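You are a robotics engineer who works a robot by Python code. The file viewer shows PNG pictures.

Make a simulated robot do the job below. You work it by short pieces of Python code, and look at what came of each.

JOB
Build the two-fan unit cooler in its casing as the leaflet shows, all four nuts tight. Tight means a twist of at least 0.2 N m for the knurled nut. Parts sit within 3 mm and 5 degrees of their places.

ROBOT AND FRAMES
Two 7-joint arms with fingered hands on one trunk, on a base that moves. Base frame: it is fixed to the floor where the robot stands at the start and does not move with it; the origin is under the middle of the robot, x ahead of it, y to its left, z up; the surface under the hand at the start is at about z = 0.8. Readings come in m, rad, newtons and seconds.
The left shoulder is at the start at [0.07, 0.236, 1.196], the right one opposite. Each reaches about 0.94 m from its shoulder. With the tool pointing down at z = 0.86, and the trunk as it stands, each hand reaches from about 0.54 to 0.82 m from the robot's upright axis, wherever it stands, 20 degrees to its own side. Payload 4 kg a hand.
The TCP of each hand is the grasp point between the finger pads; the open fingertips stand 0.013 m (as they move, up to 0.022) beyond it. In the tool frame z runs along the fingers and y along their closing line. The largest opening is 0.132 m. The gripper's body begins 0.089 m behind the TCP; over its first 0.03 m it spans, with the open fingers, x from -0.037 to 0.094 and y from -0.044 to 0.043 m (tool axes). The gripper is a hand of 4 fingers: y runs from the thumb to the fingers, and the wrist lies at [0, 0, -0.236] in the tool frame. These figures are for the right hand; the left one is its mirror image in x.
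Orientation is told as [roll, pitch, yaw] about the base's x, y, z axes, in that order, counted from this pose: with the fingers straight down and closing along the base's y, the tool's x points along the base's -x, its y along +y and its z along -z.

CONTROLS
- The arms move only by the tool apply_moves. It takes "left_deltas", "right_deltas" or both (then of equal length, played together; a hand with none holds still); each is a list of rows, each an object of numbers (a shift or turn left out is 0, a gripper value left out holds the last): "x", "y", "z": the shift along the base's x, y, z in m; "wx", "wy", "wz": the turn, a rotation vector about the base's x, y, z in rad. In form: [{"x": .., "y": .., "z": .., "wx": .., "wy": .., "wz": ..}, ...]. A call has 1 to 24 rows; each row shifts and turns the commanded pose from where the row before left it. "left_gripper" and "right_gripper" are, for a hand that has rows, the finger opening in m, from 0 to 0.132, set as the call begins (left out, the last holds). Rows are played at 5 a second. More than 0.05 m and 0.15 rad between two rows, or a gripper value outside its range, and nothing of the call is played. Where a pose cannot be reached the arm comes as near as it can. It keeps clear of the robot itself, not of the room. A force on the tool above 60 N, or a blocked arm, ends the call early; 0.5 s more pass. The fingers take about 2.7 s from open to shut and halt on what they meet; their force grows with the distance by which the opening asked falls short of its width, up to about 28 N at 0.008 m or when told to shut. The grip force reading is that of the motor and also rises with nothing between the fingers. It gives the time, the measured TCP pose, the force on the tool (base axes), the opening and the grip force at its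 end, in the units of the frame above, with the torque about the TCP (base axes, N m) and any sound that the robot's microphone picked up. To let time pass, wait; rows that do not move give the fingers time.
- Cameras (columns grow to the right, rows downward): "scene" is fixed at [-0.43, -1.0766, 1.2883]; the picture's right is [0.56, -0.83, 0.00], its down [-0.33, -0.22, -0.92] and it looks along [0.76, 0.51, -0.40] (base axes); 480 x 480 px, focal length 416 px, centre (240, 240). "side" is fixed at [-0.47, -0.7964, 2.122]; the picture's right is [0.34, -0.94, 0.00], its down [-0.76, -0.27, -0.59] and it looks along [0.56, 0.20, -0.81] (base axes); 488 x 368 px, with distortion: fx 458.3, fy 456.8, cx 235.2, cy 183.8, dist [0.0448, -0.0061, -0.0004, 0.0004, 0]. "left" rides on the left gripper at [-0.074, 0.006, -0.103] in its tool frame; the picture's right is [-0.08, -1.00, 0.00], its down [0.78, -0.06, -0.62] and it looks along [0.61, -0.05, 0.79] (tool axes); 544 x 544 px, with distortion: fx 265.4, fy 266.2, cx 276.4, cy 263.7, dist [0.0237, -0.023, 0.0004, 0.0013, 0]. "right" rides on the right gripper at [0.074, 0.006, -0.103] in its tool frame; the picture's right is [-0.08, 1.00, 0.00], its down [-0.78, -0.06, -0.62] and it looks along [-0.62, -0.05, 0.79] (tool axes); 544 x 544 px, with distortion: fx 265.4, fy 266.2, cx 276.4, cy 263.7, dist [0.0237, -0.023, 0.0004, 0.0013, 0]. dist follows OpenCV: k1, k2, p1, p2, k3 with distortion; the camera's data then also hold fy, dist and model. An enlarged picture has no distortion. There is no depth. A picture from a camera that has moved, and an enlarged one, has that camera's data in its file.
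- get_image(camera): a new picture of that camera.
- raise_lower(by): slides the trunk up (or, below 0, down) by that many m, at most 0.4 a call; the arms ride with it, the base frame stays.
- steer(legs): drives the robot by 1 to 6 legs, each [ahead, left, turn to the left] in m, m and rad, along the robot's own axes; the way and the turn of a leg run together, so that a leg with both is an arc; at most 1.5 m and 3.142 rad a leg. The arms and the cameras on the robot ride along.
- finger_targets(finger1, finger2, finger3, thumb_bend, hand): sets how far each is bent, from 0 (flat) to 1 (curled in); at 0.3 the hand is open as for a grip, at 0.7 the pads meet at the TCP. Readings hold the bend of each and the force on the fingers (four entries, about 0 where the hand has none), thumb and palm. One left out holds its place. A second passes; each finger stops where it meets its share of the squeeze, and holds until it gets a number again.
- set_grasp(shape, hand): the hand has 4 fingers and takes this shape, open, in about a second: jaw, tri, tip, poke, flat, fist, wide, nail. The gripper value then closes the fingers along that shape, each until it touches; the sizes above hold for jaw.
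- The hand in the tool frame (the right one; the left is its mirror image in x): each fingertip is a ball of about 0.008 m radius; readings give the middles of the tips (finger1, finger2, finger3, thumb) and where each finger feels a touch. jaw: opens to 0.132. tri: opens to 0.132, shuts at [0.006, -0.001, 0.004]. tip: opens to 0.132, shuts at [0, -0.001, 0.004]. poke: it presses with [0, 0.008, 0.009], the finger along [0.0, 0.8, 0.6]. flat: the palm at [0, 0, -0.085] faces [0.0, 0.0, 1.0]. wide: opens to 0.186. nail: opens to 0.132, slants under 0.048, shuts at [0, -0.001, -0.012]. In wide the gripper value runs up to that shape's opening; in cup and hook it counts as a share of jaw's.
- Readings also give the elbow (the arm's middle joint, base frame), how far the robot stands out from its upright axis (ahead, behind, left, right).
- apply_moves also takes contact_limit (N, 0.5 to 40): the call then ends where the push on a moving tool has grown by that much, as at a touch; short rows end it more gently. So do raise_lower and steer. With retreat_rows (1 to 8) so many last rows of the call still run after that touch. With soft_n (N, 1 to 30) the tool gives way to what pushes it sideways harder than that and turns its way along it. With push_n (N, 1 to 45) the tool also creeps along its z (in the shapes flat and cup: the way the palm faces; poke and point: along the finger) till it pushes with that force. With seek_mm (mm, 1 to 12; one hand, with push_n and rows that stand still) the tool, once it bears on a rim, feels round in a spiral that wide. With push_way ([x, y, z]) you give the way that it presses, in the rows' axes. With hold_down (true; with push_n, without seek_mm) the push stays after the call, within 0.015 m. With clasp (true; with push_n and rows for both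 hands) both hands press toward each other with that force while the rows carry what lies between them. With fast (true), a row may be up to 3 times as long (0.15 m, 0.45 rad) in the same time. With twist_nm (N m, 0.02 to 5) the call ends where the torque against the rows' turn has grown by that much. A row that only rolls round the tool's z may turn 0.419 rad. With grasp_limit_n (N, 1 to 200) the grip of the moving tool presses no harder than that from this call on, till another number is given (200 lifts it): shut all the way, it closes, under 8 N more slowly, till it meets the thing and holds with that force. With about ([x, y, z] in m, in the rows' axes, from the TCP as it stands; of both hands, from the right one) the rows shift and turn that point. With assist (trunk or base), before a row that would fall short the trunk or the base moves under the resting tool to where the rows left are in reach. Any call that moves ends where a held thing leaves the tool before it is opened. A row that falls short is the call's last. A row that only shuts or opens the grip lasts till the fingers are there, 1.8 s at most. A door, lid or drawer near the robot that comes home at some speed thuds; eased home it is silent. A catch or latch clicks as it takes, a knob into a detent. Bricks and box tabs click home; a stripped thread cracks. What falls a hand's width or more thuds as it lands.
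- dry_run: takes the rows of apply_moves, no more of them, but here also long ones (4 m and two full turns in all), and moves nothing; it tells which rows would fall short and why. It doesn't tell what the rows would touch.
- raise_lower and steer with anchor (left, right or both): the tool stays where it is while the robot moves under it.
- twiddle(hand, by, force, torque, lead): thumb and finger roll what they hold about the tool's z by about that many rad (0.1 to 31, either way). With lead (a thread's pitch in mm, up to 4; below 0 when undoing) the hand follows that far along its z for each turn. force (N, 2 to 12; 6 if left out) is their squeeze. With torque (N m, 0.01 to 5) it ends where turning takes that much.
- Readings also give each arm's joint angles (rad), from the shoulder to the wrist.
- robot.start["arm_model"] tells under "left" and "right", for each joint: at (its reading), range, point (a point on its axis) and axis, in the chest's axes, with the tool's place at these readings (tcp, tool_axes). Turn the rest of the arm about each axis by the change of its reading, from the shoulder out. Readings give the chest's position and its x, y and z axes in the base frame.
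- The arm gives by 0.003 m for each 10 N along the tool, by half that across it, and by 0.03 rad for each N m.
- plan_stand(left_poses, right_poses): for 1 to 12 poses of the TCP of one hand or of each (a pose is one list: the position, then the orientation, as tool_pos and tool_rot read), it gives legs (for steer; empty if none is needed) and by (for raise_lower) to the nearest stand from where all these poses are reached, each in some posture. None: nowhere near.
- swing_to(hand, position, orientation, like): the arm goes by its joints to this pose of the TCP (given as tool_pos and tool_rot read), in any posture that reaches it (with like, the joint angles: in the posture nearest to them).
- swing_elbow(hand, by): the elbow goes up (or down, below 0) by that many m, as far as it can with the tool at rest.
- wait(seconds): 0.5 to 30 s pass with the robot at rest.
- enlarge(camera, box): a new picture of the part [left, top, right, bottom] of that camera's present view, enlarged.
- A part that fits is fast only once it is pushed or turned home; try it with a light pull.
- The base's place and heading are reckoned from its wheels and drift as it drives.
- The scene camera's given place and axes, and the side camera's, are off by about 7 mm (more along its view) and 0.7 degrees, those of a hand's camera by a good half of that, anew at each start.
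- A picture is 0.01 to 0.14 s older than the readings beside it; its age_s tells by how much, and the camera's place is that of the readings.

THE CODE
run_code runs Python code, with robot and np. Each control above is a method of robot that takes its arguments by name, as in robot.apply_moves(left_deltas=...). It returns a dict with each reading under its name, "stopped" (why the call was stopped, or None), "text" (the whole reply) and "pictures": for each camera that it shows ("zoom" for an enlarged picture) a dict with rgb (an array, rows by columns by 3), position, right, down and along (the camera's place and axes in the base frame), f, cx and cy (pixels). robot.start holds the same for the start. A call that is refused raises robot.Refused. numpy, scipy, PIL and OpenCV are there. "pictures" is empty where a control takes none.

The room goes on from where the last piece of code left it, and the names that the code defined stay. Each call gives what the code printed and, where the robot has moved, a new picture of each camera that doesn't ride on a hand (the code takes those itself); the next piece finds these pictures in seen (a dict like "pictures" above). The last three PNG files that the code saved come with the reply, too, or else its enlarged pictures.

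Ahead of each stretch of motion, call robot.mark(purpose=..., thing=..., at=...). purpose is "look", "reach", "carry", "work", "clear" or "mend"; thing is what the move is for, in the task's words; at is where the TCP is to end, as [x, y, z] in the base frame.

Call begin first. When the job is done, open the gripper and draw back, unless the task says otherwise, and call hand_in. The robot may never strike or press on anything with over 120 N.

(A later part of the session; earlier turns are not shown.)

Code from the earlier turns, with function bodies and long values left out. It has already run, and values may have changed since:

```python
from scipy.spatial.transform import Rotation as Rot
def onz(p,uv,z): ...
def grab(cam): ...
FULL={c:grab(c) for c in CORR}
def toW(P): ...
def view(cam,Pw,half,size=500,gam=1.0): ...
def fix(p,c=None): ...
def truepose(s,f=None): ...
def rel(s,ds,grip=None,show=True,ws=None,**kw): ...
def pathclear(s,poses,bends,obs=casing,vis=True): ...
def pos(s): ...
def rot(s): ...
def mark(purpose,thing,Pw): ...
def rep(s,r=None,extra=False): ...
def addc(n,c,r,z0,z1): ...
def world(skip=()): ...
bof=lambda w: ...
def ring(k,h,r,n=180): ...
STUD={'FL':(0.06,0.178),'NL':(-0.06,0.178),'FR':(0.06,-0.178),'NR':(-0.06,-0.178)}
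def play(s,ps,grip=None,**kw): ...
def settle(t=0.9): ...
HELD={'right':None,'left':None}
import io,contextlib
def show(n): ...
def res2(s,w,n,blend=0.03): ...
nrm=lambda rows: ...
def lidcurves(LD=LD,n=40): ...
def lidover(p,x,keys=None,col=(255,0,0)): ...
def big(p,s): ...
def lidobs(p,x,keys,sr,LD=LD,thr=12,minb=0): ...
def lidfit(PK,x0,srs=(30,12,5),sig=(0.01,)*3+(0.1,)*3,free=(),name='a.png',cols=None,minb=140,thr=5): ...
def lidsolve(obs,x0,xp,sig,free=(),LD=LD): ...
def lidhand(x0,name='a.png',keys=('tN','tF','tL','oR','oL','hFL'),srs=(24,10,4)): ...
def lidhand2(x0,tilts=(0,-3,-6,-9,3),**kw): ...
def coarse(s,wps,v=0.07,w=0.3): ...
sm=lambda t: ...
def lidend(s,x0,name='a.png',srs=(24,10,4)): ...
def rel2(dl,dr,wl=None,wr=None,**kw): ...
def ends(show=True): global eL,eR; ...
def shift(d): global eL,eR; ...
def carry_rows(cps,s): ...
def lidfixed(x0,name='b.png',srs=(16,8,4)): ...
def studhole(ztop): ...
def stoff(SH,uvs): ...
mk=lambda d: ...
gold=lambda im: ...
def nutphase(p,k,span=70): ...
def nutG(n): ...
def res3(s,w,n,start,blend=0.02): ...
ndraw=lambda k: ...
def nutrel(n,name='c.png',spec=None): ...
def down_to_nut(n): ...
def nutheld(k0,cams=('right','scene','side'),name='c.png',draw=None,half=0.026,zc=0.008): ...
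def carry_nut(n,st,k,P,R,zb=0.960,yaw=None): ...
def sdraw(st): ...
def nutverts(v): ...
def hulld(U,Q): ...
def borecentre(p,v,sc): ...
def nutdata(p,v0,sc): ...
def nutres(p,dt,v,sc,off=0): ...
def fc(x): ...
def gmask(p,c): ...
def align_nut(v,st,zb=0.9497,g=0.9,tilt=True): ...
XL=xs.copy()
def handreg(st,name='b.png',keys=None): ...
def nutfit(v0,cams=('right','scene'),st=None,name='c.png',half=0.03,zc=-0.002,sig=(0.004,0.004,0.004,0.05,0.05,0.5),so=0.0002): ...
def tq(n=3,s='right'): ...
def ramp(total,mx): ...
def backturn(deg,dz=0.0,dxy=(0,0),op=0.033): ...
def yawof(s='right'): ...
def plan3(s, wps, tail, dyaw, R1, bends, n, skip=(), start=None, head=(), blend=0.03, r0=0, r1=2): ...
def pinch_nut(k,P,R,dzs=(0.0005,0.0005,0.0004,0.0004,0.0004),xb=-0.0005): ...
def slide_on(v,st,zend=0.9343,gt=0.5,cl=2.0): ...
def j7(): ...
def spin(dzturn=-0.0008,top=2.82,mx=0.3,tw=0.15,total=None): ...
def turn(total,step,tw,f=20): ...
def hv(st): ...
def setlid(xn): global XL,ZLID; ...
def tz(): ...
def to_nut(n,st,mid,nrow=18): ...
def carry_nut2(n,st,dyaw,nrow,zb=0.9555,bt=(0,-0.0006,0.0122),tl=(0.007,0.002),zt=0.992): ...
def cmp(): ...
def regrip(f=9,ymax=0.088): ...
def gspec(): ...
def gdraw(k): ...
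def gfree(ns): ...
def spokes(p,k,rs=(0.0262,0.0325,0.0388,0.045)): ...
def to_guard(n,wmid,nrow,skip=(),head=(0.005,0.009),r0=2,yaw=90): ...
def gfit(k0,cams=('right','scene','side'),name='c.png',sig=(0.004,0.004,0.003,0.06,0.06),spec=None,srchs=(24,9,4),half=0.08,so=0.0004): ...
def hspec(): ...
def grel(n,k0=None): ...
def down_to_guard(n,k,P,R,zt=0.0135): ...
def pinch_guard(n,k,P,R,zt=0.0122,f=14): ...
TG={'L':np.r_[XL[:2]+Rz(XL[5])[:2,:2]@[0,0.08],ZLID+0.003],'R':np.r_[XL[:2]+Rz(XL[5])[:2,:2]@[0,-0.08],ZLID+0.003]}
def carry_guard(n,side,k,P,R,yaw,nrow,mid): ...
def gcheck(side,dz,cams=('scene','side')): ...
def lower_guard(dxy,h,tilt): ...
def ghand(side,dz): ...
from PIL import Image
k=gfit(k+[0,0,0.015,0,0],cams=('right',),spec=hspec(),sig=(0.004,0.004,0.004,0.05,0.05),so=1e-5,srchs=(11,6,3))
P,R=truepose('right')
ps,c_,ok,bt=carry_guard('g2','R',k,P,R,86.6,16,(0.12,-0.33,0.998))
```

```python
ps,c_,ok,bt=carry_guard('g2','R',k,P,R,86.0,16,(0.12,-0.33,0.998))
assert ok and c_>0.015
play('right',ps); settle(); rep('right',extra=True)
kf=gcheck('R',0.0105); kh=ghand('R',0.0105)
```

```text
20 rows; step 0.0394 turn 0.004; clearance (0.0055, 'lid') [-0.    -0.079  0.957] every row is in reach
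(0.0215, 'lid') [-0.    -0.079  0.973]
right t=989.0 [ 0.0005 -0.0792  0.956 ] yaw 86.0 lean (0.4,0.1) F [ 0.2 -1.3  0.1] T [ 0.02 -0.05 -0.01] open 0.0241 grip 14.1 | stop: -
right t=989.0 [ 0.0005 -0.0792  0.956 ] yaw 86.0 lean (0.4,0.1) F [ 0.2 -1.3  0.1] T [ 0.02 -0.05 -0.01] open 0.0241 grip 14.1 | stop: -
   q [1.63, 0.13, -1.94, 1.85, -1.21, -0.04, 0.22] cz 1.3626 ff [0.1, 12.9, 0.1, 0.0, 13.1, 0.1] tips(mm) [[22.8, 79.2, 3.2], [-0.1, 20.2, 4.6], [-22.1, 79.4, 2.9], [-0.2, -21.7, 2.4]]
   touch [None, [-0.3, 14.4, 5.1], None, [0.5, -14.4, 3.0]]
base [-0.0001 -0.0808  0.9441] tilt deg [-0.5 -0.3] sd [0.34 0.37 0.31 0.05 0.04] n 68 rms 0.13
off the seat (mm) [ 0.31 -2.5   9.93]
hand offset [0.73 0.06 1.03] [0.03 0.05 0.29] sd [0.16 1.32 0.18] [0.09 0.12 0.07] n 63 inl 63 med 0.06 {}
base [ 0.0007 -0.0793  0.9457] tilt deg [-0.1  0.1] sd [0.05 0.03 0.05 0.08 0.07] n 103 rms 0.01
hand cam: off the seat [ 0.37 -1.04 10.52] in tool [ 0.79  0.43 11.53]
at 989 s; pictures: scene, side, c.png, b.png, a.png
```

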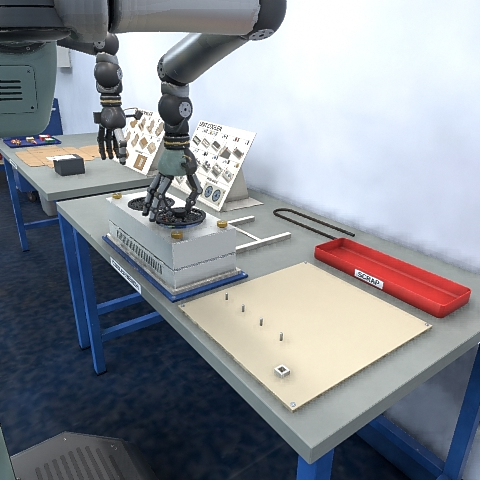

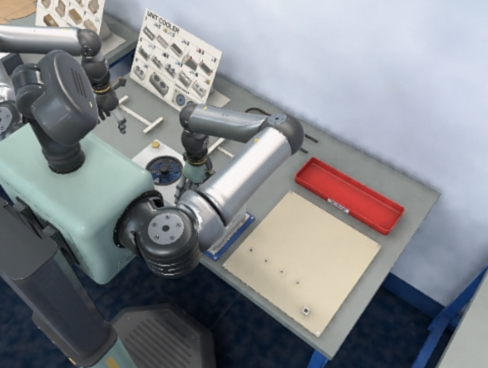

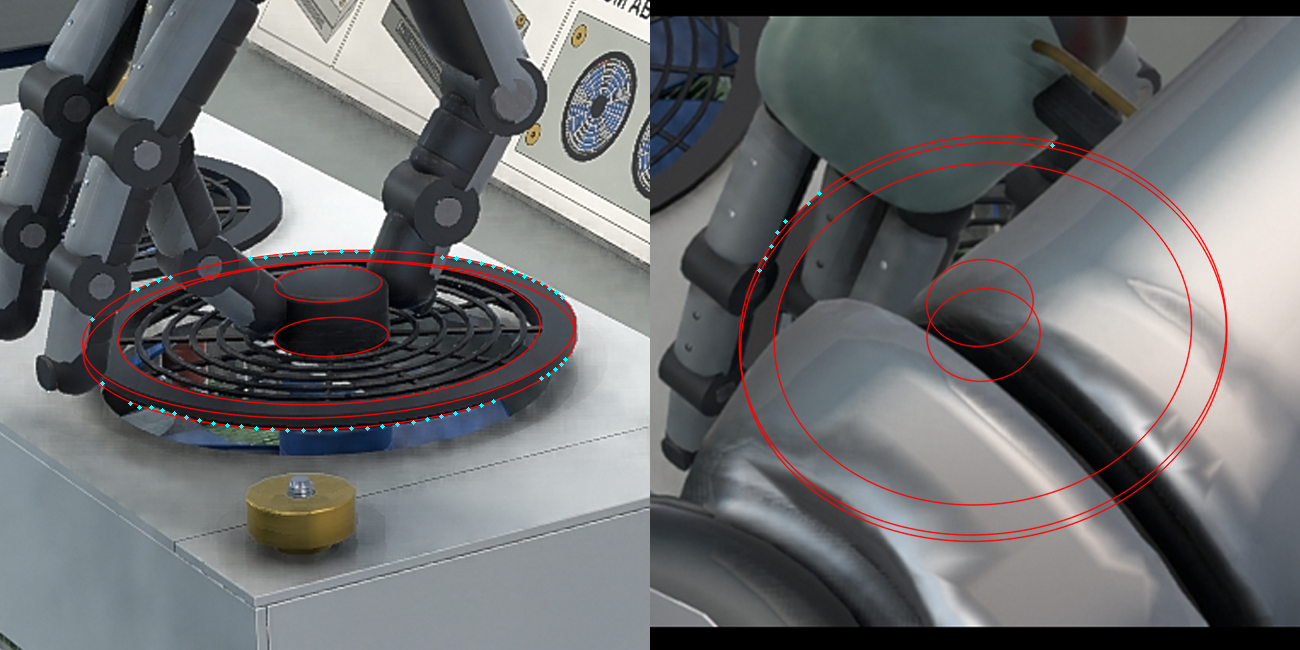

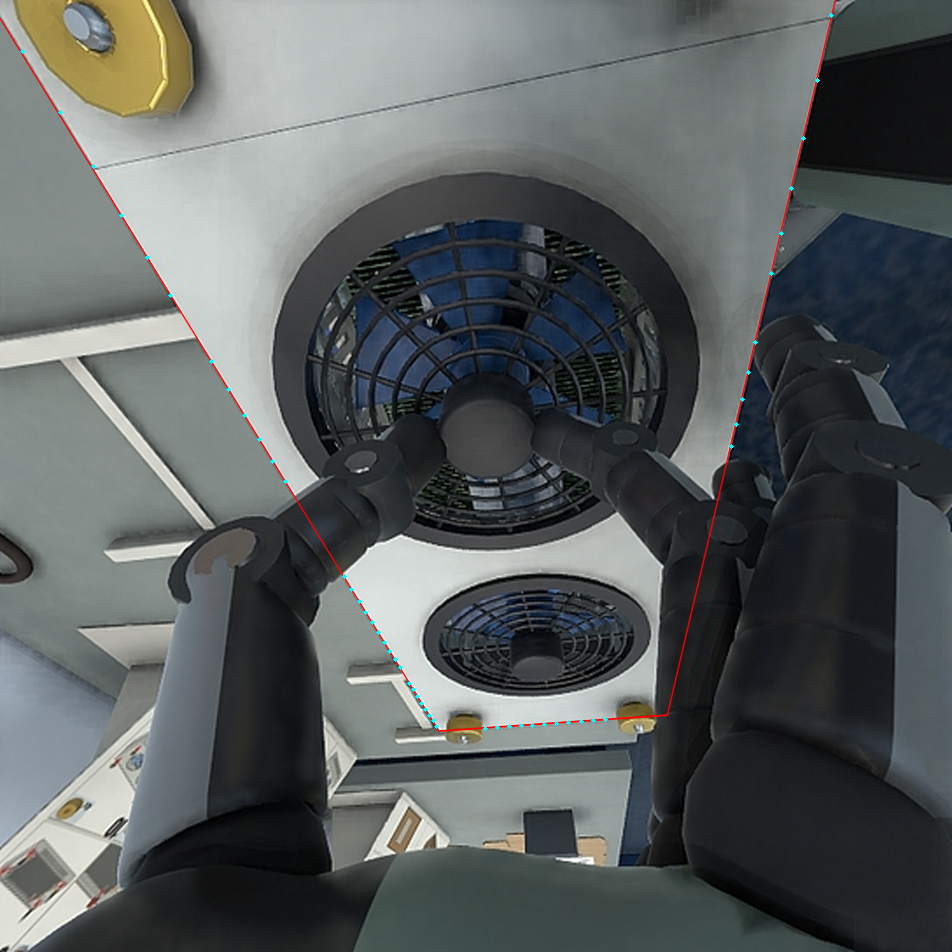

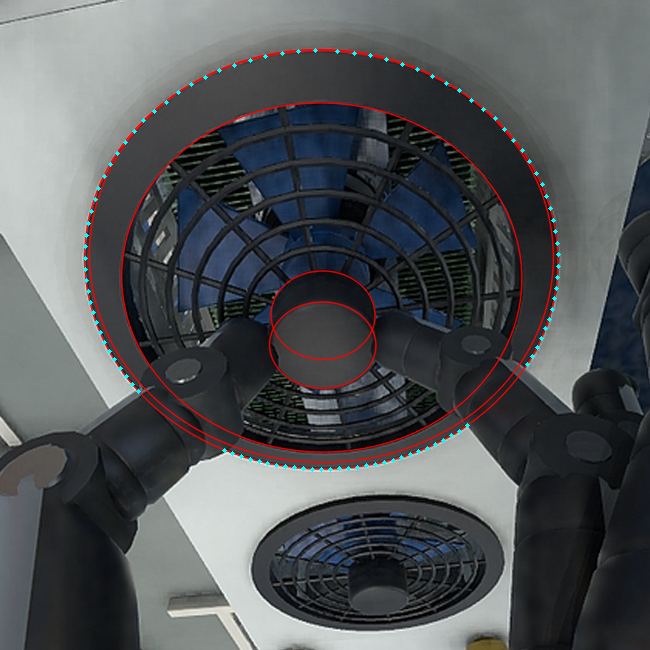

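```python
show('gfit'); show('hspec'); print(STUD, XL)
k1=gfit(np.r_[TG['R']+[0,0,0.0100],0,0],cams=('scene',),sig=(0.004,0.004,0.0005,0.003,0.003),srchs=(14,7,3),so=0.00005,half=0.085); print('scene only',np.round((k1[:3]-TG['R'])*1000,2))
pz=view('right',np.r_[STUD['FR'],0.946],0.022,650)
cur=[ring(np.r_[STUD['FR'],0.947+0.001],0.003),ring(np.r_[STUD['FR'],0.944+0.001],0.0155)] if False else []
Image.fromarray(np.uint8(pz['rgb'])).save('b.png'); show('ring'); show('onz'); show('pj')
```

```text
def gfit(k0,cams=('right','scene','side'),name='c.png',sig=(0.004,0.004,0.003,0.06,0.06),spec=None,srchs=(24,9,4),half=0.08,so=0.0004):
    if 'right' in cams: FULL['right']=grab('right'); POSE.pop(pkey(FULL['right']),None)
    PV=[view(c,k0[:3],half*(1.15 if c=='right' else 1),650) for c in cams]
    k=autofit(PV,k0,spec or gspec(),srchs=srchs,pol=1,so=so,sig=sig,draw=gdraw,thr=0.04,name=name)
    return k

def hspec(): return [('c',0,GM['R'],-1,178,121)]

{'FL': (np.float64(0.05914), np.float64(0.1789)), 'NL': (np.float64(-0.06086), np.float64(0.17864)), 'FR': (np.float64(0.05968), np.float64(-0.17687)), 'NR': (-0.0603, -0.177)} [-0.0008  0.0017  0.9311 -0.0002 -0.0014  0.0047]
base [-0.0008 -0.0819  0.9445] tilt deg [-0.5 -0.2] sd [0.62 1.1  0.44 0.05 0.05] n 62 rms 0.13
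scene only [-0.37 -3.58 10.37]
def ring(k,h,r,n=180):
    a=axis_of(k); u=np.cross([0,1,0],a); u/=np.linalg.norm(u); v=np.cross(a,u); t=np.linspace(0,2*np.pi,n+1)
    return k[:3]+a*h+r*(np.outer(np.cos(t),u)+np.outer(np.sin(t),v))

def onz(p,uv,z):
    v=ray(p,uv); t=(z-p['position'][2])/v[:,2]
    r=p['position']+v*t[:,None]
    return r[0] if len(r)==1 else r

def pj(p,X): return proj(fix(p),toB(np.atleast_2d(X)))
at 989 s; pictures: c.png, b.png
```

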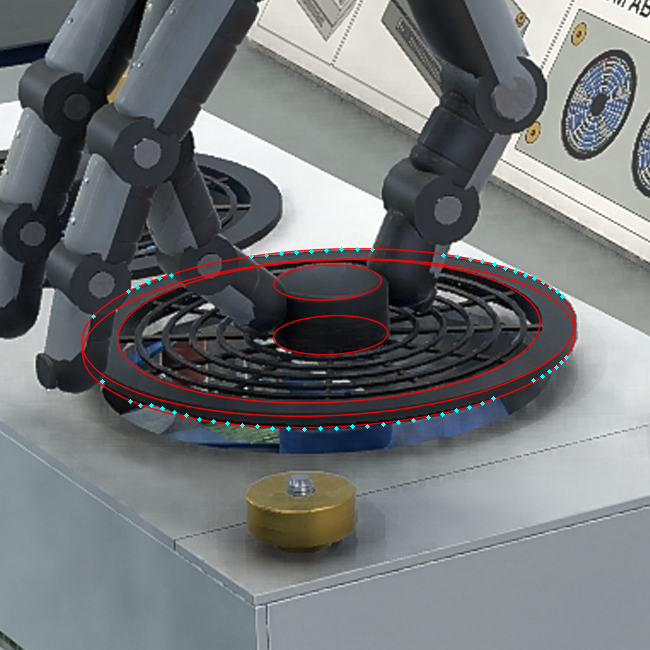

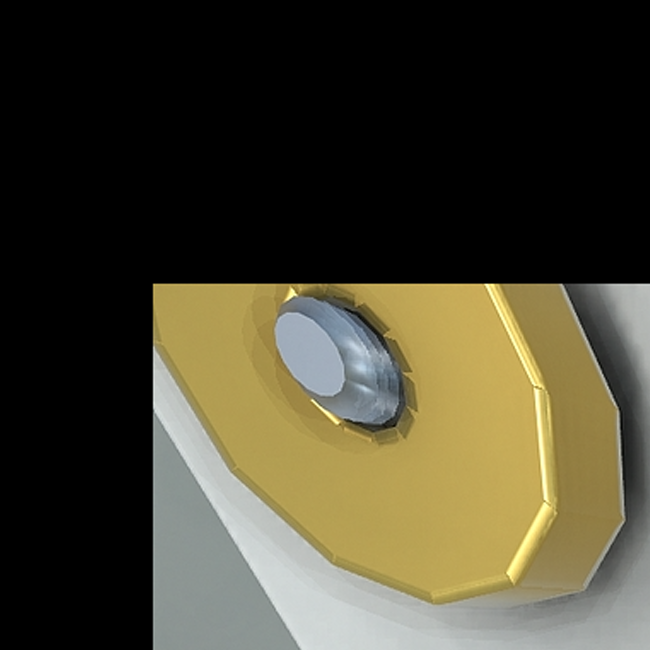

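```python
for z in (0.947,0.948):
    s_=toW(onz(fix(pz),(309,353),z)); print(z,s_, 'guard - stud',np.round((kh[:2]-s_[:2])*1000,2))
print('seat - stud (STUD)',np.round((TG['R'][:2]-STUD['FR'])*1000,2))
hFR=XL[:3]+Rot.from_rotvec(XL[3:]).as_matrix()@[0.06,-0.178,0]; print('seat - lid hole',np.round((TG['R'][:2]-hFR[:2])*1000,2))
import os,glob
fs=sorted(glob.glob('*.png'),key=os.path.getmtime)[-40:]; print(os.getcwd(),fs)
```

```text
0.947 [ 0.0611 -0.1756  0.947 ] guard - stud [-60.36  96.3 ]
0.948 [ 0.0604 -0.1753  0.948 ] guard - stud [-59.7   96.06]
seat - stud (STUD) [-60.06  98.58]
seat - lid hole [-60.46  97.72]
/workdir/runs/start0 ['l2.png', 'tabs.png', 'z.png', 'all.png', 'l1.png', 'a.png', 'c.png', 'b.png']
at 989 s; pictures: none, as the robot has not moved
```

```python
dxy=np.array([-0.0003,0.0016]); w=np.radians([0,0.2,0])
zs=[0.0012,0.0012,0.001,0.0006,0]; fl=[0.45,0.35,0.2,0,0]
rel('right',[np.r_[dxy,0]*a+[0,0,-z] for a,z in zip(fl,zs)],ws=[w*a for a in fl],contact_limit=3.0); settle(); rep('right',extra=True)
def gR(dz):
    kh=ghand('R',dz)
    k1=gfit(np.r_[TG['R']+[0,0,dz],0,0],cams=('scene',),sig=(0.004,0.004,0.0005,0.003,0.003),srchs=(14,7,3),so=0.00005,half=0.085); print('scene only',np.round((k1[:3]-TG['R'])*1000,2))
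    pz=view('right',np.r_[STUD['FR'],0.946],0.022,650); Image.fromarray(np.uint8(pz['rgb'])).save('a.png')
    return kh,k1,pz
kh,k1,pz=gR(0.0058)
```

```text
right t=990.2 [ 0.0006 -0.0768  0.9518] yaw 86.0 lean (0.4,0.1) F [-0.1 -0.9  0. ] T [ 0.01  0.01 -0.01] open 0.0241 grip 13.7 | stop: -
right t=990.2 [ 0.0006 -0.0768  0.9518] yaw 86.0 lean (0.4,0.1) F [-0.1 -0.9  0. ] T [ 0.01  0.01 -0.01] open 0.0241 grip 13.7 | stop: -
   q [1.62, 0.12, -1.94, 1.84, -1.21, -0.04, 0.22] cz 1.3627 ff [0.0, 12.8, 0.0, 0.0, 13.3, 0.1] tips(mm) [[22.8, 79.2, 3.2], [-0.1, 20.2, 4.6], [-22.1, 79.4, 2.9], [-0.2, -21.7, 2.4]]
   touch [None, [-0.8, 15.9, 5.5], None, [0.0, -15.0, 3.9]]
hand offset [-1.22  0.05 -0.35] [-0.11 -0.06  0.35] sd [0.16 1.37 0.18] [0.09 0.11 0.07] n 62 inl 61 med 0.07 {}
base [-0.0015 -0.078   0.9406] tilt deg [-0.1  0.1] sd [0.05 0.03 0.05 0.08 0.07] n 103 rms 0.01
hand cam: off the seat [0.06 0.28 6.81] in tool [ 0.78  0.4  11.56]
base [-0.0006 -0.0789  0.9403] tilt deg [-0.4 -0.3] sd [0.63 1.11 0.45 0.05 0.06] n 64 rms 0.16
scene only [-0.24 -0.57  6.19]
at 990 s; pictures: scene, side, b.png, c.png, a.png
```

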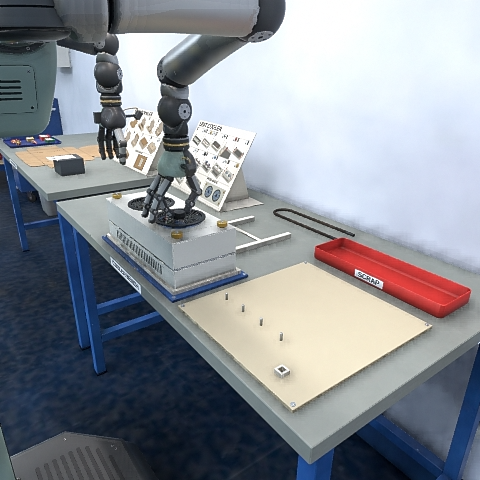

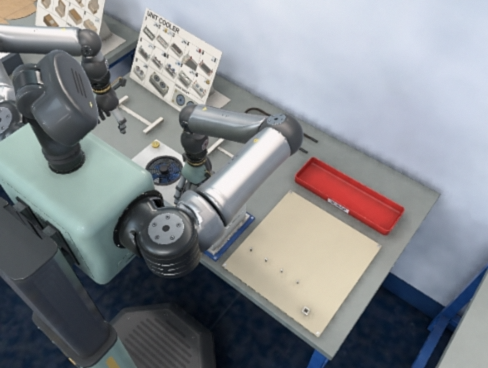

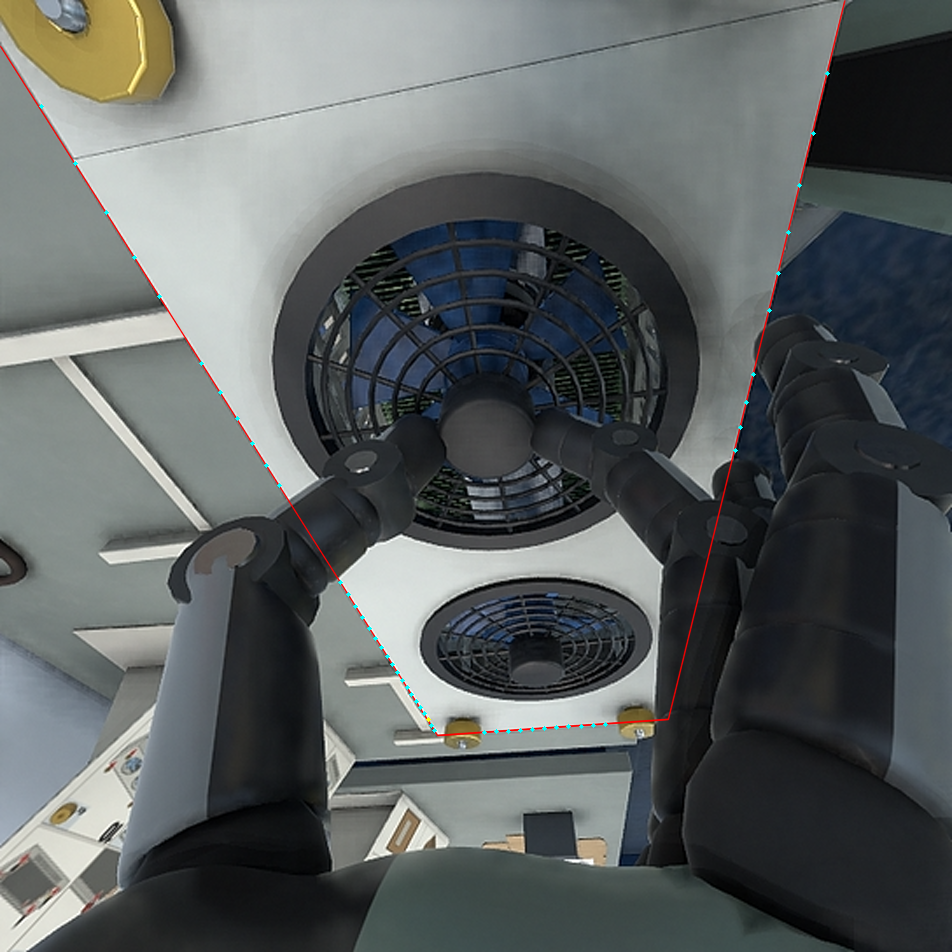

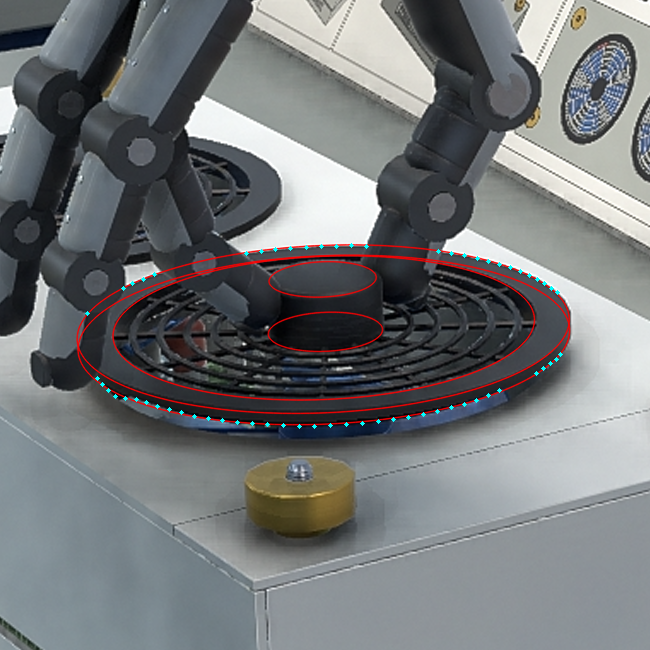

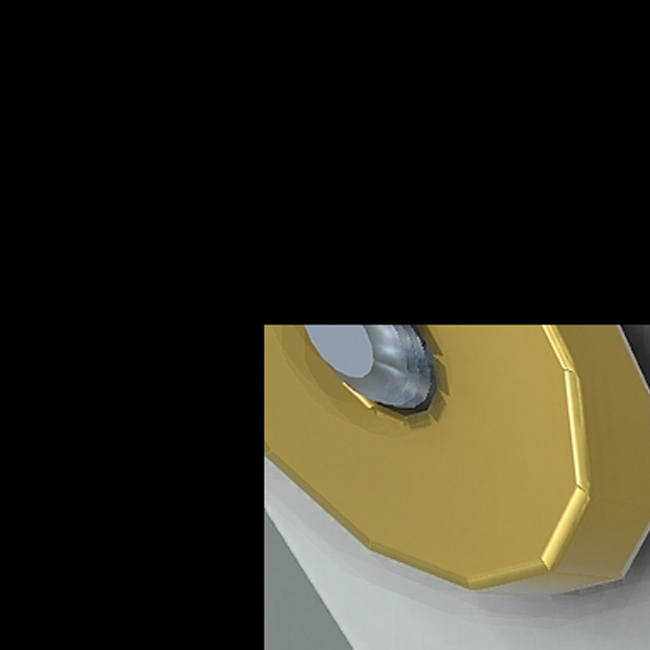

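```python
zs=[0.0007,0.0007]+[0.0006]*9+[0,0]
r=rel('right',[(0,0,-z) for z in zs],contact_limit=3.0); settle(); rep('right',extra=True)
print([l for l in r['text'].split('\n') if 'hear' in l or 'sound' in l or 'stop' in l])
kh,k1,pz=gR(0.0003)
```

```text
right t=993.0 [-0.0009 -0.0779  0.9481] yaw 86.0 lean (0.4,0.1) F [-0.2  0.5  0.2] T [ 0.03  0.01 -0.01] open 0.0241 grip 14.0 | stop: stopped in row 12 (right hand): the force on the tool changed by as much as was asked; the commanded pose now 
right t=993.0 [-0.0009 -0.0779  0.9481] yaw 86.0 lean (0.4,0.1) F [-0.2  0.5  0.2] T [ 0.03  0.01 -0.01] open 0.0241 grip 14.0 | stop: stopped in row 12 (right hand): the force on the tool changed by as much as was asked; the commanded pose now 
   q [1.62, 0.12, -1.95, 1.83, -1.2, -0.05, 0.21] cz 1.3626 ff [0.1, 13.6, 0.1, 0.0, 13.3, 0.0] tips(mm) [[22.8, 79.2, 3.2], [-0.1, 20.2, 4.6], [-22.1, 79.4, 2.9], [-0.2, -21.7, 2.4]]
   touch [None, [0.2, 15.4, 5.2], None, [0.2, -15.5, 4.5]]
["stopped in row 12 (right hand): the force on the tool changed by as much as was asked; the commanded pose now lies on the row's line, as far along as the tool got"]
hand offset [-0.95 13.93  1.23] [0.8  0.18 0.97] sd [0.25 2.24 0.3 ] [0.11 0.1  0.1 ] n 52 inl 50 med 0.10 {}
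base [-0.0015 -0.0654  0.9334] tilt deg [-2.3  7.5] sd [0.12 0.08 0.17 0.15 0.12] n 71 rms 0.26
hand cam: off the seat [-0.16 -1.02 -1.94] in tool [-11.6    3.18  13.66]
base [ 0.0002 -0.0791  0.9354] tilt deg [-0. -0.] sd [0.56 1.01 0.42 0.04 0.04] n 69 rms 0.01
scene only [ 0.57 -0.83  1.26]
at 993 s; pictures: scene, side, b.png, c.png, a.png
```

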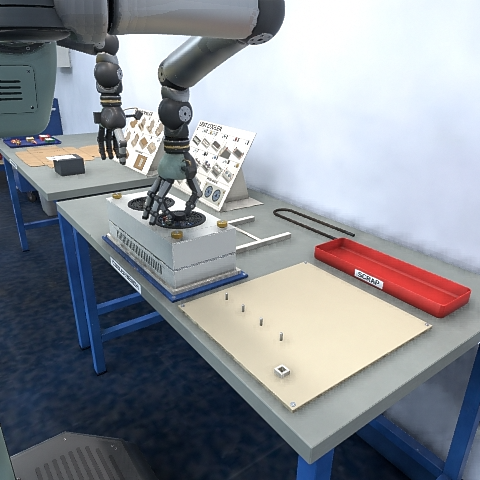

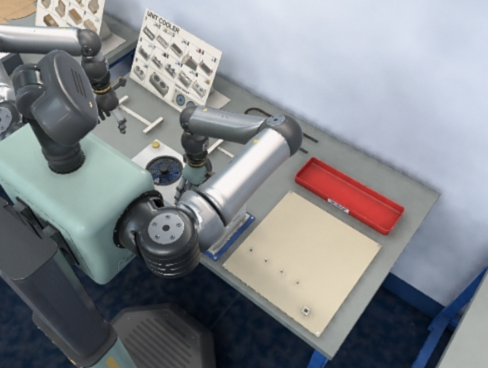

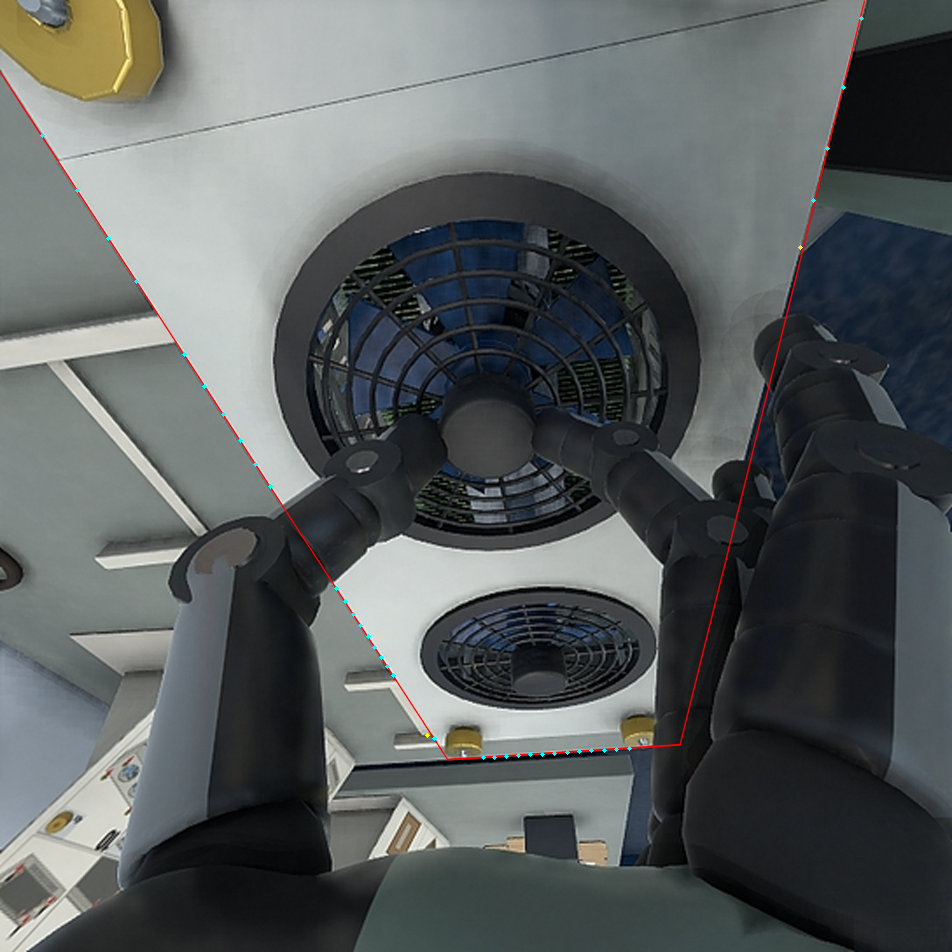

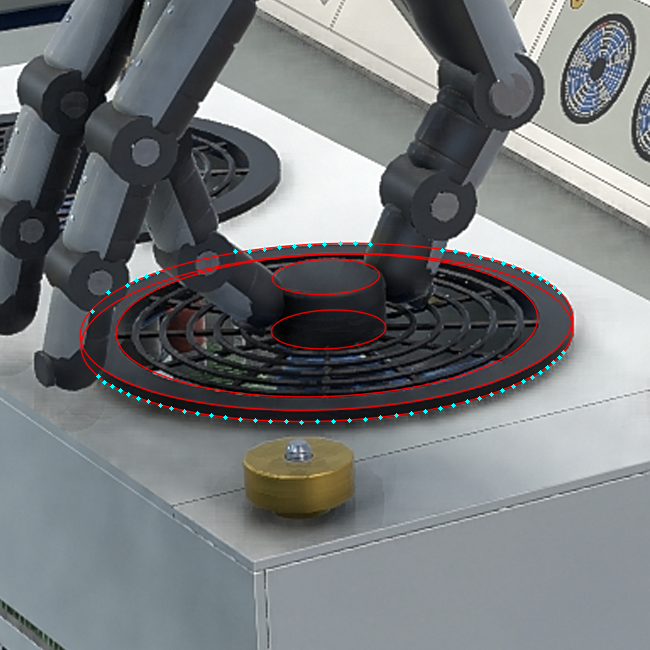

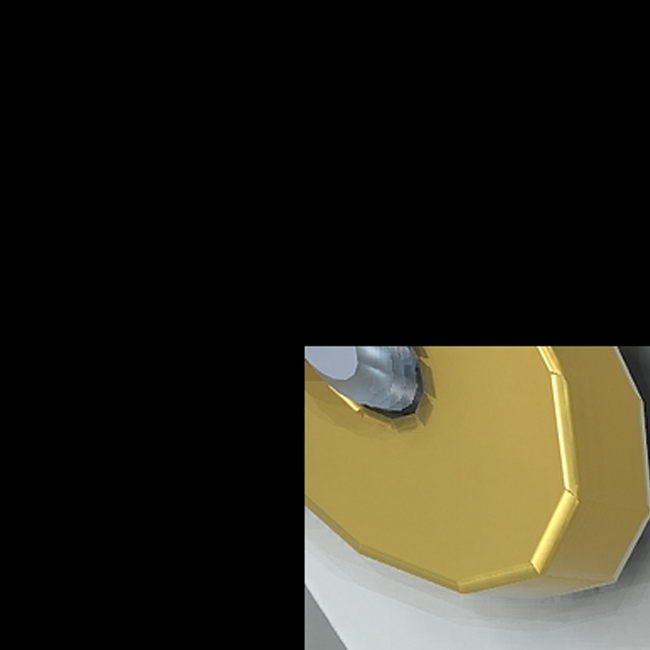

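```python
mark('work','guard 2',pos('right')-[0,0,0.0012])
r=rel('right',[(0,0,0)]*3,push_n=7); rep('right',extra=True)
print([l for l in r['text'].split('\n') if any(w in l for w in ('hear','sound','stop','push'))])
settle()
k1=gfit(np.r_[TG['R']+[0,0,0.0003],0,0],cams=('scene',),sig=(0.004,0.004,0.0005,0.003,0.003),srchs=(14,7,3),so=0.00005,half=0.085); print('scene only',np.round((k1[:3]-TG['R'])*1000,2))
```

```text
right t=993.8 [-0.0001 -0.0791  0.9459] yaw 86.0 lean (0.3,0.1) F [-1.9 -0.   4.8] T [-0.02 -0.02  0.02] open 0.0241 grip 13.9 | stop: -
   more: {'heard': 'snap'}
right t=993.8 [-0.0001 -0.0791  0.9459] yaw 86.0 lean (0.3,0.1) F [-1.9 -0.   4.8] T [-0.02 -0.02  0.02] open 0.0241 grip 13.9 | stop: -
   q [1.61, 0.12, -1.95, 1.83, -1.2, -0.05, 0.21] cz 1.3614 ff [0.0, 15.0, 0.1, 0.1, 16.0, 0.0] tips(mm) [[22.8, 79.2, 3.2], [-0.1, 20.2, 4.6], [-22.1, 79.4, 2.9], [0.3, -20.2, 2.6]]
   meanF [-1.3  0.6  3.8]   touch [None, [-0.1, 15.2, 5.0], None, [-0.5, -15.7, 5.5]]
   more: {'heard': 'snap'}
['heard: snap']
base [-0.0011 -0.0797  0.9347] tilt deg [0. 0.] sd [0.45 0.8  0.34 0.04 0.04] n 69 rms 0.00
scene only [-0.68 -1.41  0.54]
at 994 s; pictures: scene, side, c.png
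```

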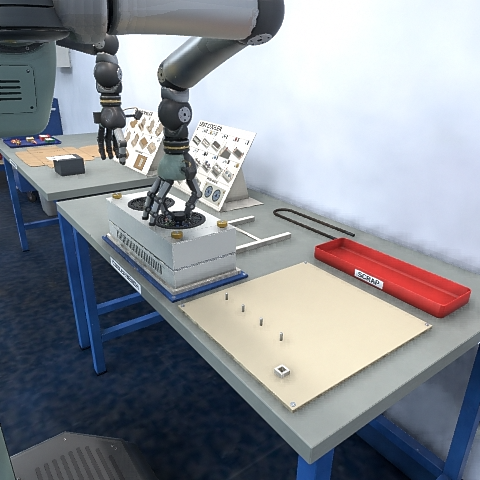

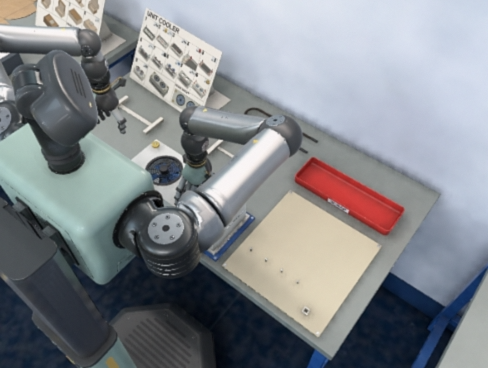

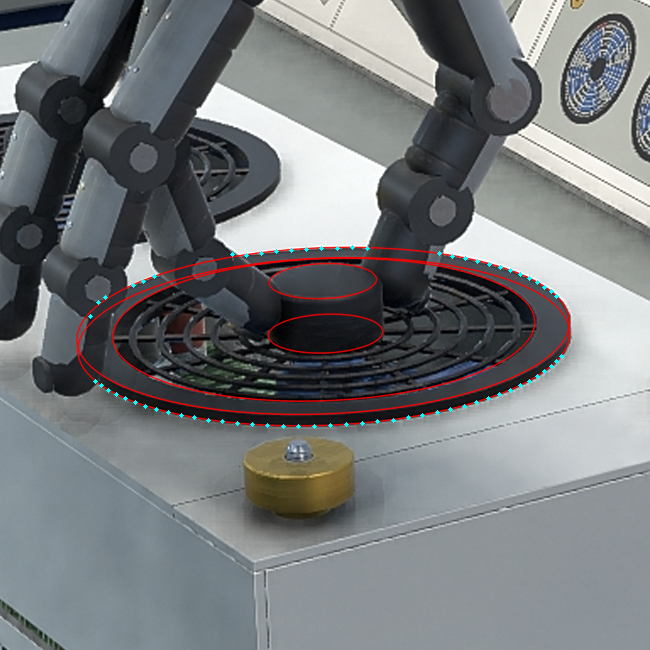

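```python
mark('work','guard 2',pos('right')+[0,0,0.0025])
r=rel('right',[(0,0,0.0007)]*4+[(0,0,0)]*3,contact_limit=7.5); rep('right',extra=True)
print([l for l in r['text'].split('\n') if any(w in l for w in ('hear','sound','stop','mean'))])
settle()
k1=gfit(np.r_[TG['R']+[0,0,0.0003],0,0],cams=('scene',),sig=(0.004,0.004,0.0005,0.003,0.003),srchs=(14,7,3),so=0.00005,half=0.085); print('scene only',np.round((k1[:3]-TG['R'])*1000,2))
```

```text
right t=995.4 [-0.0001 -0.0791  0.9461] yaw 86.1 lean (0.4,0.1) F [-1.5 -0.2  0.4] T [ 0.02  0.01 -0.01] open 0.0238 grip 13.8 | stop: -
right t=995.4 [-0.0001 -0.0791  0.9461] yaw 86.1 lean (0.4,0.1) F [-1.5 -0.2  0.4] T [ 0.02  0.01 -0.01] open 0.0238 grip 13.8 | stop: -
   q [1.61, 0.12, -1.95, 1.83, -1.2, -0.05, 0.21] cz 1.3611 ff [0.0, 14.3, 0.0, 0.1, 12.4, 0.0] tips(mm) [[22.8, 79.2, 3.2], [-0.1, 20.2, 4.6], [-22.1, 79.4, 2.9], [0.3, -20.2, 2.6]]
   meanF [-2.2 -0.4 -0.4]   touch [None, [-0.1, 14.9, 5.1], None, [-0.3, -14.5, 2.8]]
['left_mean force: [-0.07, 0.11, -0.04]', 'right_mean force: [-2.2, 0.33, -0.35]']
base [-0.0009 -0.0794  0.9346] tilt deg [-0.  0.] sd [0.45 0.8  0.33 0.04 0.04] n 68 rms 0.01
scene only [-0.5  -1.15  0.43]
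at 995 s; pictures: scene, side, c.png
```

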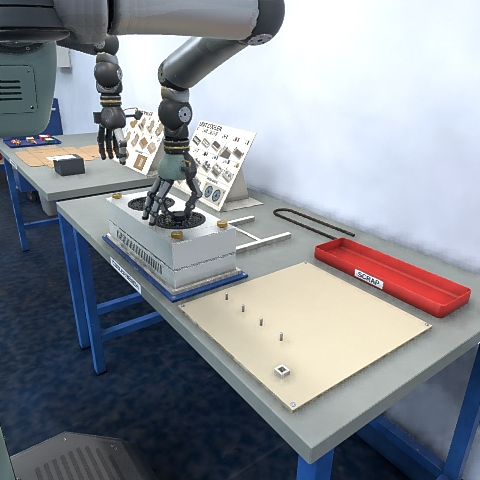

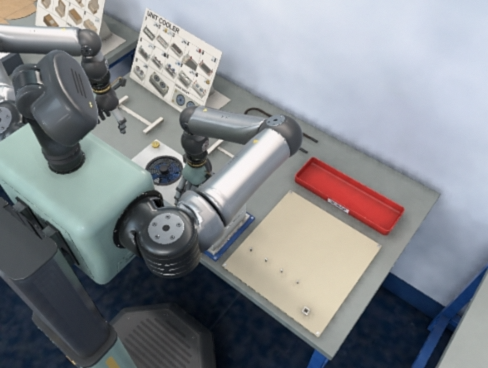

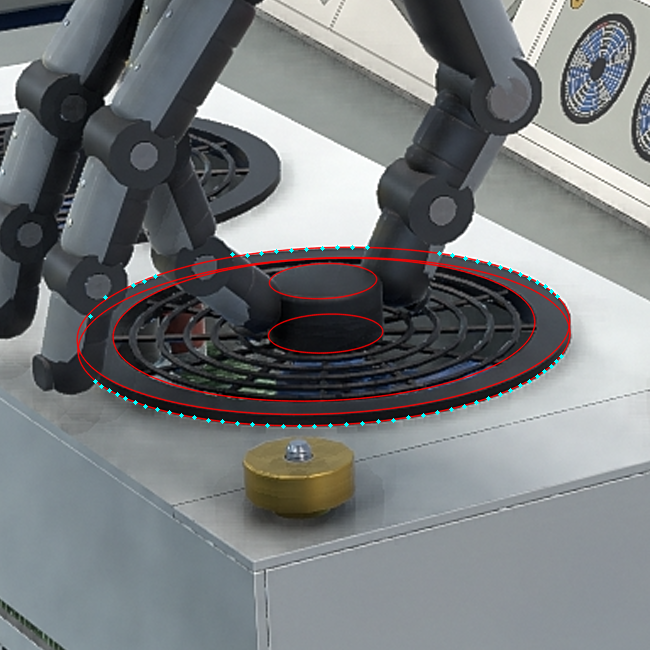

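```python
r=rel('right',[(0,0,0.0006),(0,0,0.0005),(0,0,0.0005)]+[(0,0,0)]*3,contact_limit=3.5); rep('right',extra=True)
print([l for l in r['text'].split('\n') if any(w in l for w in ('hear','sound','stop','mean'))])
settle()
k1=gfit(np.r_[TG['R']+[0,0,0.0003],0,0],cams=('scene',),sig=(0.004,0.004,0.0005,0.003,0.003),srchs=(14,7,3),so=0.00005,half=0.085); print('scene only',np.round((k1[:3]-TG['R'])*1000,2))
```

```text
right t=996.8 [-0.0004 -0.0786  0.947 ] yaw 86.1 lean (0.4,0.1) F [-2.5 -1.2 -2.3] T [0.01 0.   0.  ] open 0.0227 grip 14.4 | stop: -
right t=996.8 [-0.0004 -0.0786  0.947 ] yaw 86.1 lean (0.4,0.1) F [-2.5 -1.2 -2.3] T [0.01 0.   0.  ] open 0.0227 grip 14.4 | stop: -
   q [1.61, 0.12, -1.95, 1.83, -1.2, -0.05, 0.21] cz 1.3611 ff [0.0, 13.3, 0.1, 0.1, 11.1, 0.0] tips(mm) [[23.1, 76.8, 3.1], [-0.1, 20.2, 4.6], [-24.0, 77.7, 4.3], [-0.4, -21.1, 3.5]]
   meanF [-2.3 -0.2 -2.4]   touch [None, [0.1, 15.3, 5.1], None, [0.2, -13.5, 4.4]]
['left_mean force: [0.15, -0.25, -0.29]', 'right_mean force: [-2.2, 0.53, -2.4]']
base [-0.0007 -0.0792  0.9344] tilt deg [-0.  0.] sd [0.43 0.78 0.33 0.04 0.04] n 67 rms 0.01
scene only [-0.31 -0.87  0.3 ]
at 997 s; pictures: scene, side, c.png
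```

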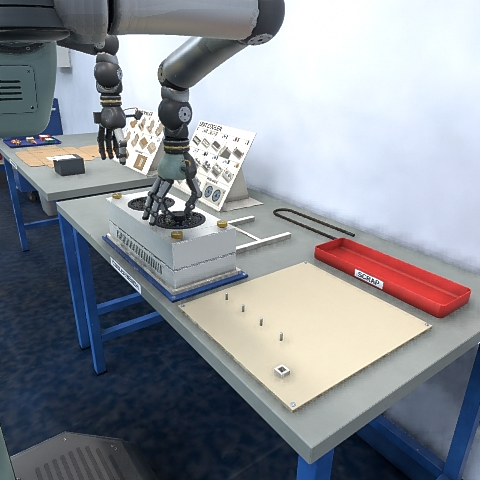

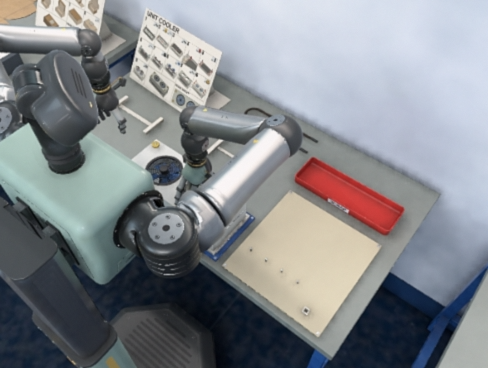

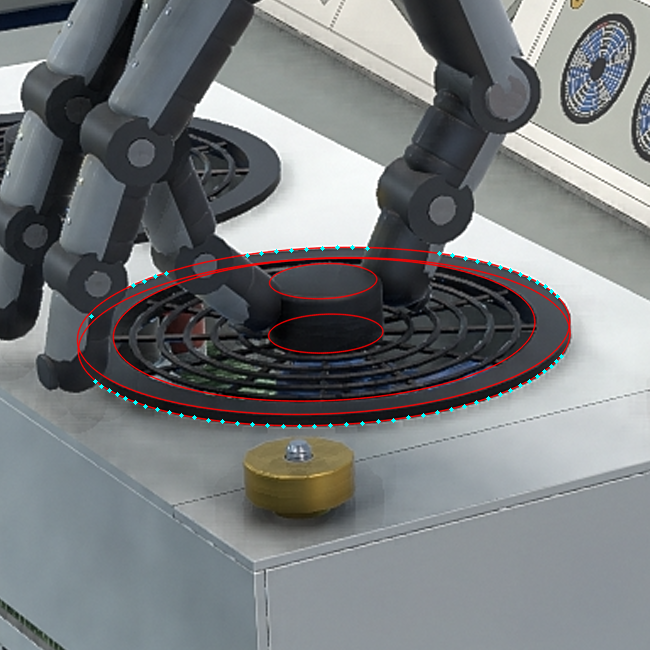

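```python
E=np.array([-0.02,-0.25,1.07])
mark('clear','guard 2',E)
rel('right',[(0,0,0)],grip=0.042); rep('right',extra=True)
HELD['right']=None
addc('gR',TG['R'],0.064,0.931,0.9345); addc('gRk',TG['R'],0.015,0.931,0.947)
P0=pos('right'); Rn=rot('right')
ps,c_,ok=plan3('right',[P0+[0,-0.005,0.06],E],[],0,Rn,[0.02,bof(0.042),0.02,bof(0.042)],8,skip=('board',),head=(0.005,0.010),r0=1,r1=1)
c2=pathclear('right',ps[3:],[0.02,bof(0.042),0.02,bof(0.042)],obs=world(('board',))); print(c2[:2],ok); print(np.round([p for p,_ in ps],3))
```

```text
right t=998.5 [ 0.0001 -0.0772  0.947 ] yaw 86.1 lean (0.3,0.1) F [-0.5  0.8  0.4] T [-0.01 -0.01  0.  ] open 0.0402 grip 0.0 | stop: -
right t=998.5 [ 0.0001 -0.0772  0.947 ] yaw 86.1 lean (0.3,0.1) F [-0.5  0.8  0.4] T [-0.01 -0.01  0.  ] open 0.0402 grip 0.0 | stop: -
   q [1.61, 0.12, -1.94, 1.83, -1.2, -0.05, 0.21] cz 1.3612 ff [0.0, 0.0, 0.0, 0.0, 0.0, 0.0] tips(mm) [[23.2, 102.6, -10.6], [0.0, 29.0, 4.9], [-23.2, 98.2, -8.0], [0.1, -29.8, 4.1]]
   meanF [-0.7 -0.2 -0.7]10 rows; step 0.0342 turn 0.000; clearance (0.0005, 'gR') [ 0.    -0.077  0.949] every row is in reach
(0.0288, 'gRk') True
[[ 0.    -0.077  0.947]
 [ 0.    -0.077  0.952]
 [ 0.    -0.077  0.962]
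 [ 0.    -0.079  0.977]
 [-0.001 -0.089  1.002]
 [-0.004 -0.117  1.02 ]
 [-0.008 -0.149  1.032]
 [-0.012 -0.181  1.044]
 [-0.016 -0.213  1.056]
 [-0.018 -0.237  1.065]
 [-0.02  -0.25   1.07 ]]
at 999 s; pictures: scene, side
```

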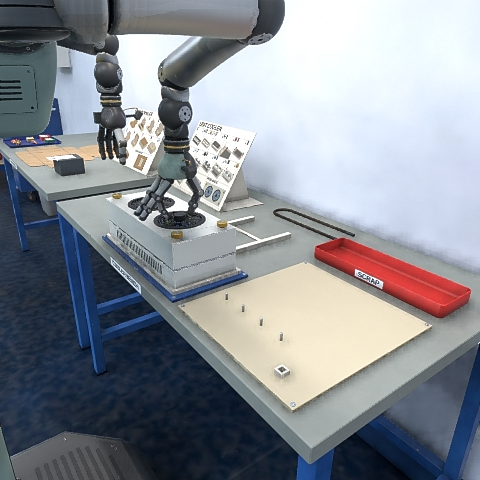

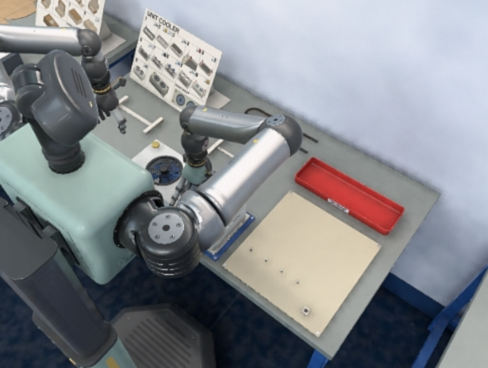

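```python
play('right',ps); settle(); rep('right',extra=True); rep('left')
with contextlib.redirect_stdout(io.StringIO()) as b_:
    kL=gfit(np.r_[TG['L'],0,0],cams=('scene','side'),sig=(0.004,0.004,0.004,0.05,0.05),srchs=(14,7,3),so=0.0002,half=0.085,name='a.png')
    kR=gfit(np.r_[TG['R'],0,0],cams=('scene',),sig=(0.004,0.004,0.0005,0.05,0.05),srchs=(14,7,3),so=0.0002,half=0.085,name='c.png')
print(b_.getvalue()); print('L',np.round((kL[:3]-TG['L'])*1000,2),'R',np.round((kR[:3]-TG['R'])*1000,2))
p1=view('scene',XL[:3]+[0,-0.02,-0.05],0.21,1000); Image.fromarray(np.uint8(p1['rgb'])).save('a.png')
FULL['right']=grab('right'); p2=view('right',XL[:3]+[0,-0.06,0],0.2,900); Image.fromarray(np.uint8(p2['rgb'])).save('b.png')
FULL['left']=grab('left'); Image.fromarray(np.uint8(FULL['left']['rgb'])).resize((900,900)).save('c.png')
```

```text
right t=1001.0 [-0.0194 -0.2508  1.071 ] yaw 86.1 lean (0.3,0.0) F [-0.4  0.1 -0.3] T [ 0.03 -0.02  0.01] open 0.0402 grip 0.0 | stop: -
right t=1001.0 [-0.0194 -0.2508  1.071 ] yaw 86.1 lean (0.3,0.0) F [-0.4  0.1 -0.3] T [ 0.03 -0.02  0.01] open 0.0402 grip 0.0 | stop: -
   q [2.01, 0.65, -2.0, 2.32, -1.23, 0.16, 0.13] cz 1.3618 ff [0.0, 0.0, 0.1, 0.0, 0.0, 0.1] tips(mm) [[22.9, 101.4, -12.9], [0.0, 29.0, 4.9], [-23.0, 101.9, -11.2], [0.1, -29.8, 4.1]]
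left t=1001.0 [-0.009   0.2951  1.0195] yaw 0.2 lean (0.3,0.1) F [ 0.5 -0.3 -0.3] T [0.01 0.04 0.01] open 0.0783 grip 0.1 | stop: -
base [-0.0012  0.0811  0.9346] tilt deg [0.  0.1] sd [0.22 0.33 0.29 0.03 0.02] n 155 rms 0.02
base [ 0.0083 -0.0664  0.9274] tilt deg [-0.6  1.5] sd [1.15 2.07 0.88 0.08 0.07] n 76 rms 0.18

L [-0.12 -0.59  0.41] R [ 8.69 11.92 -6.7 ]
at 1001 s; pictures: scene, side, a.png, b.png, c.png
```

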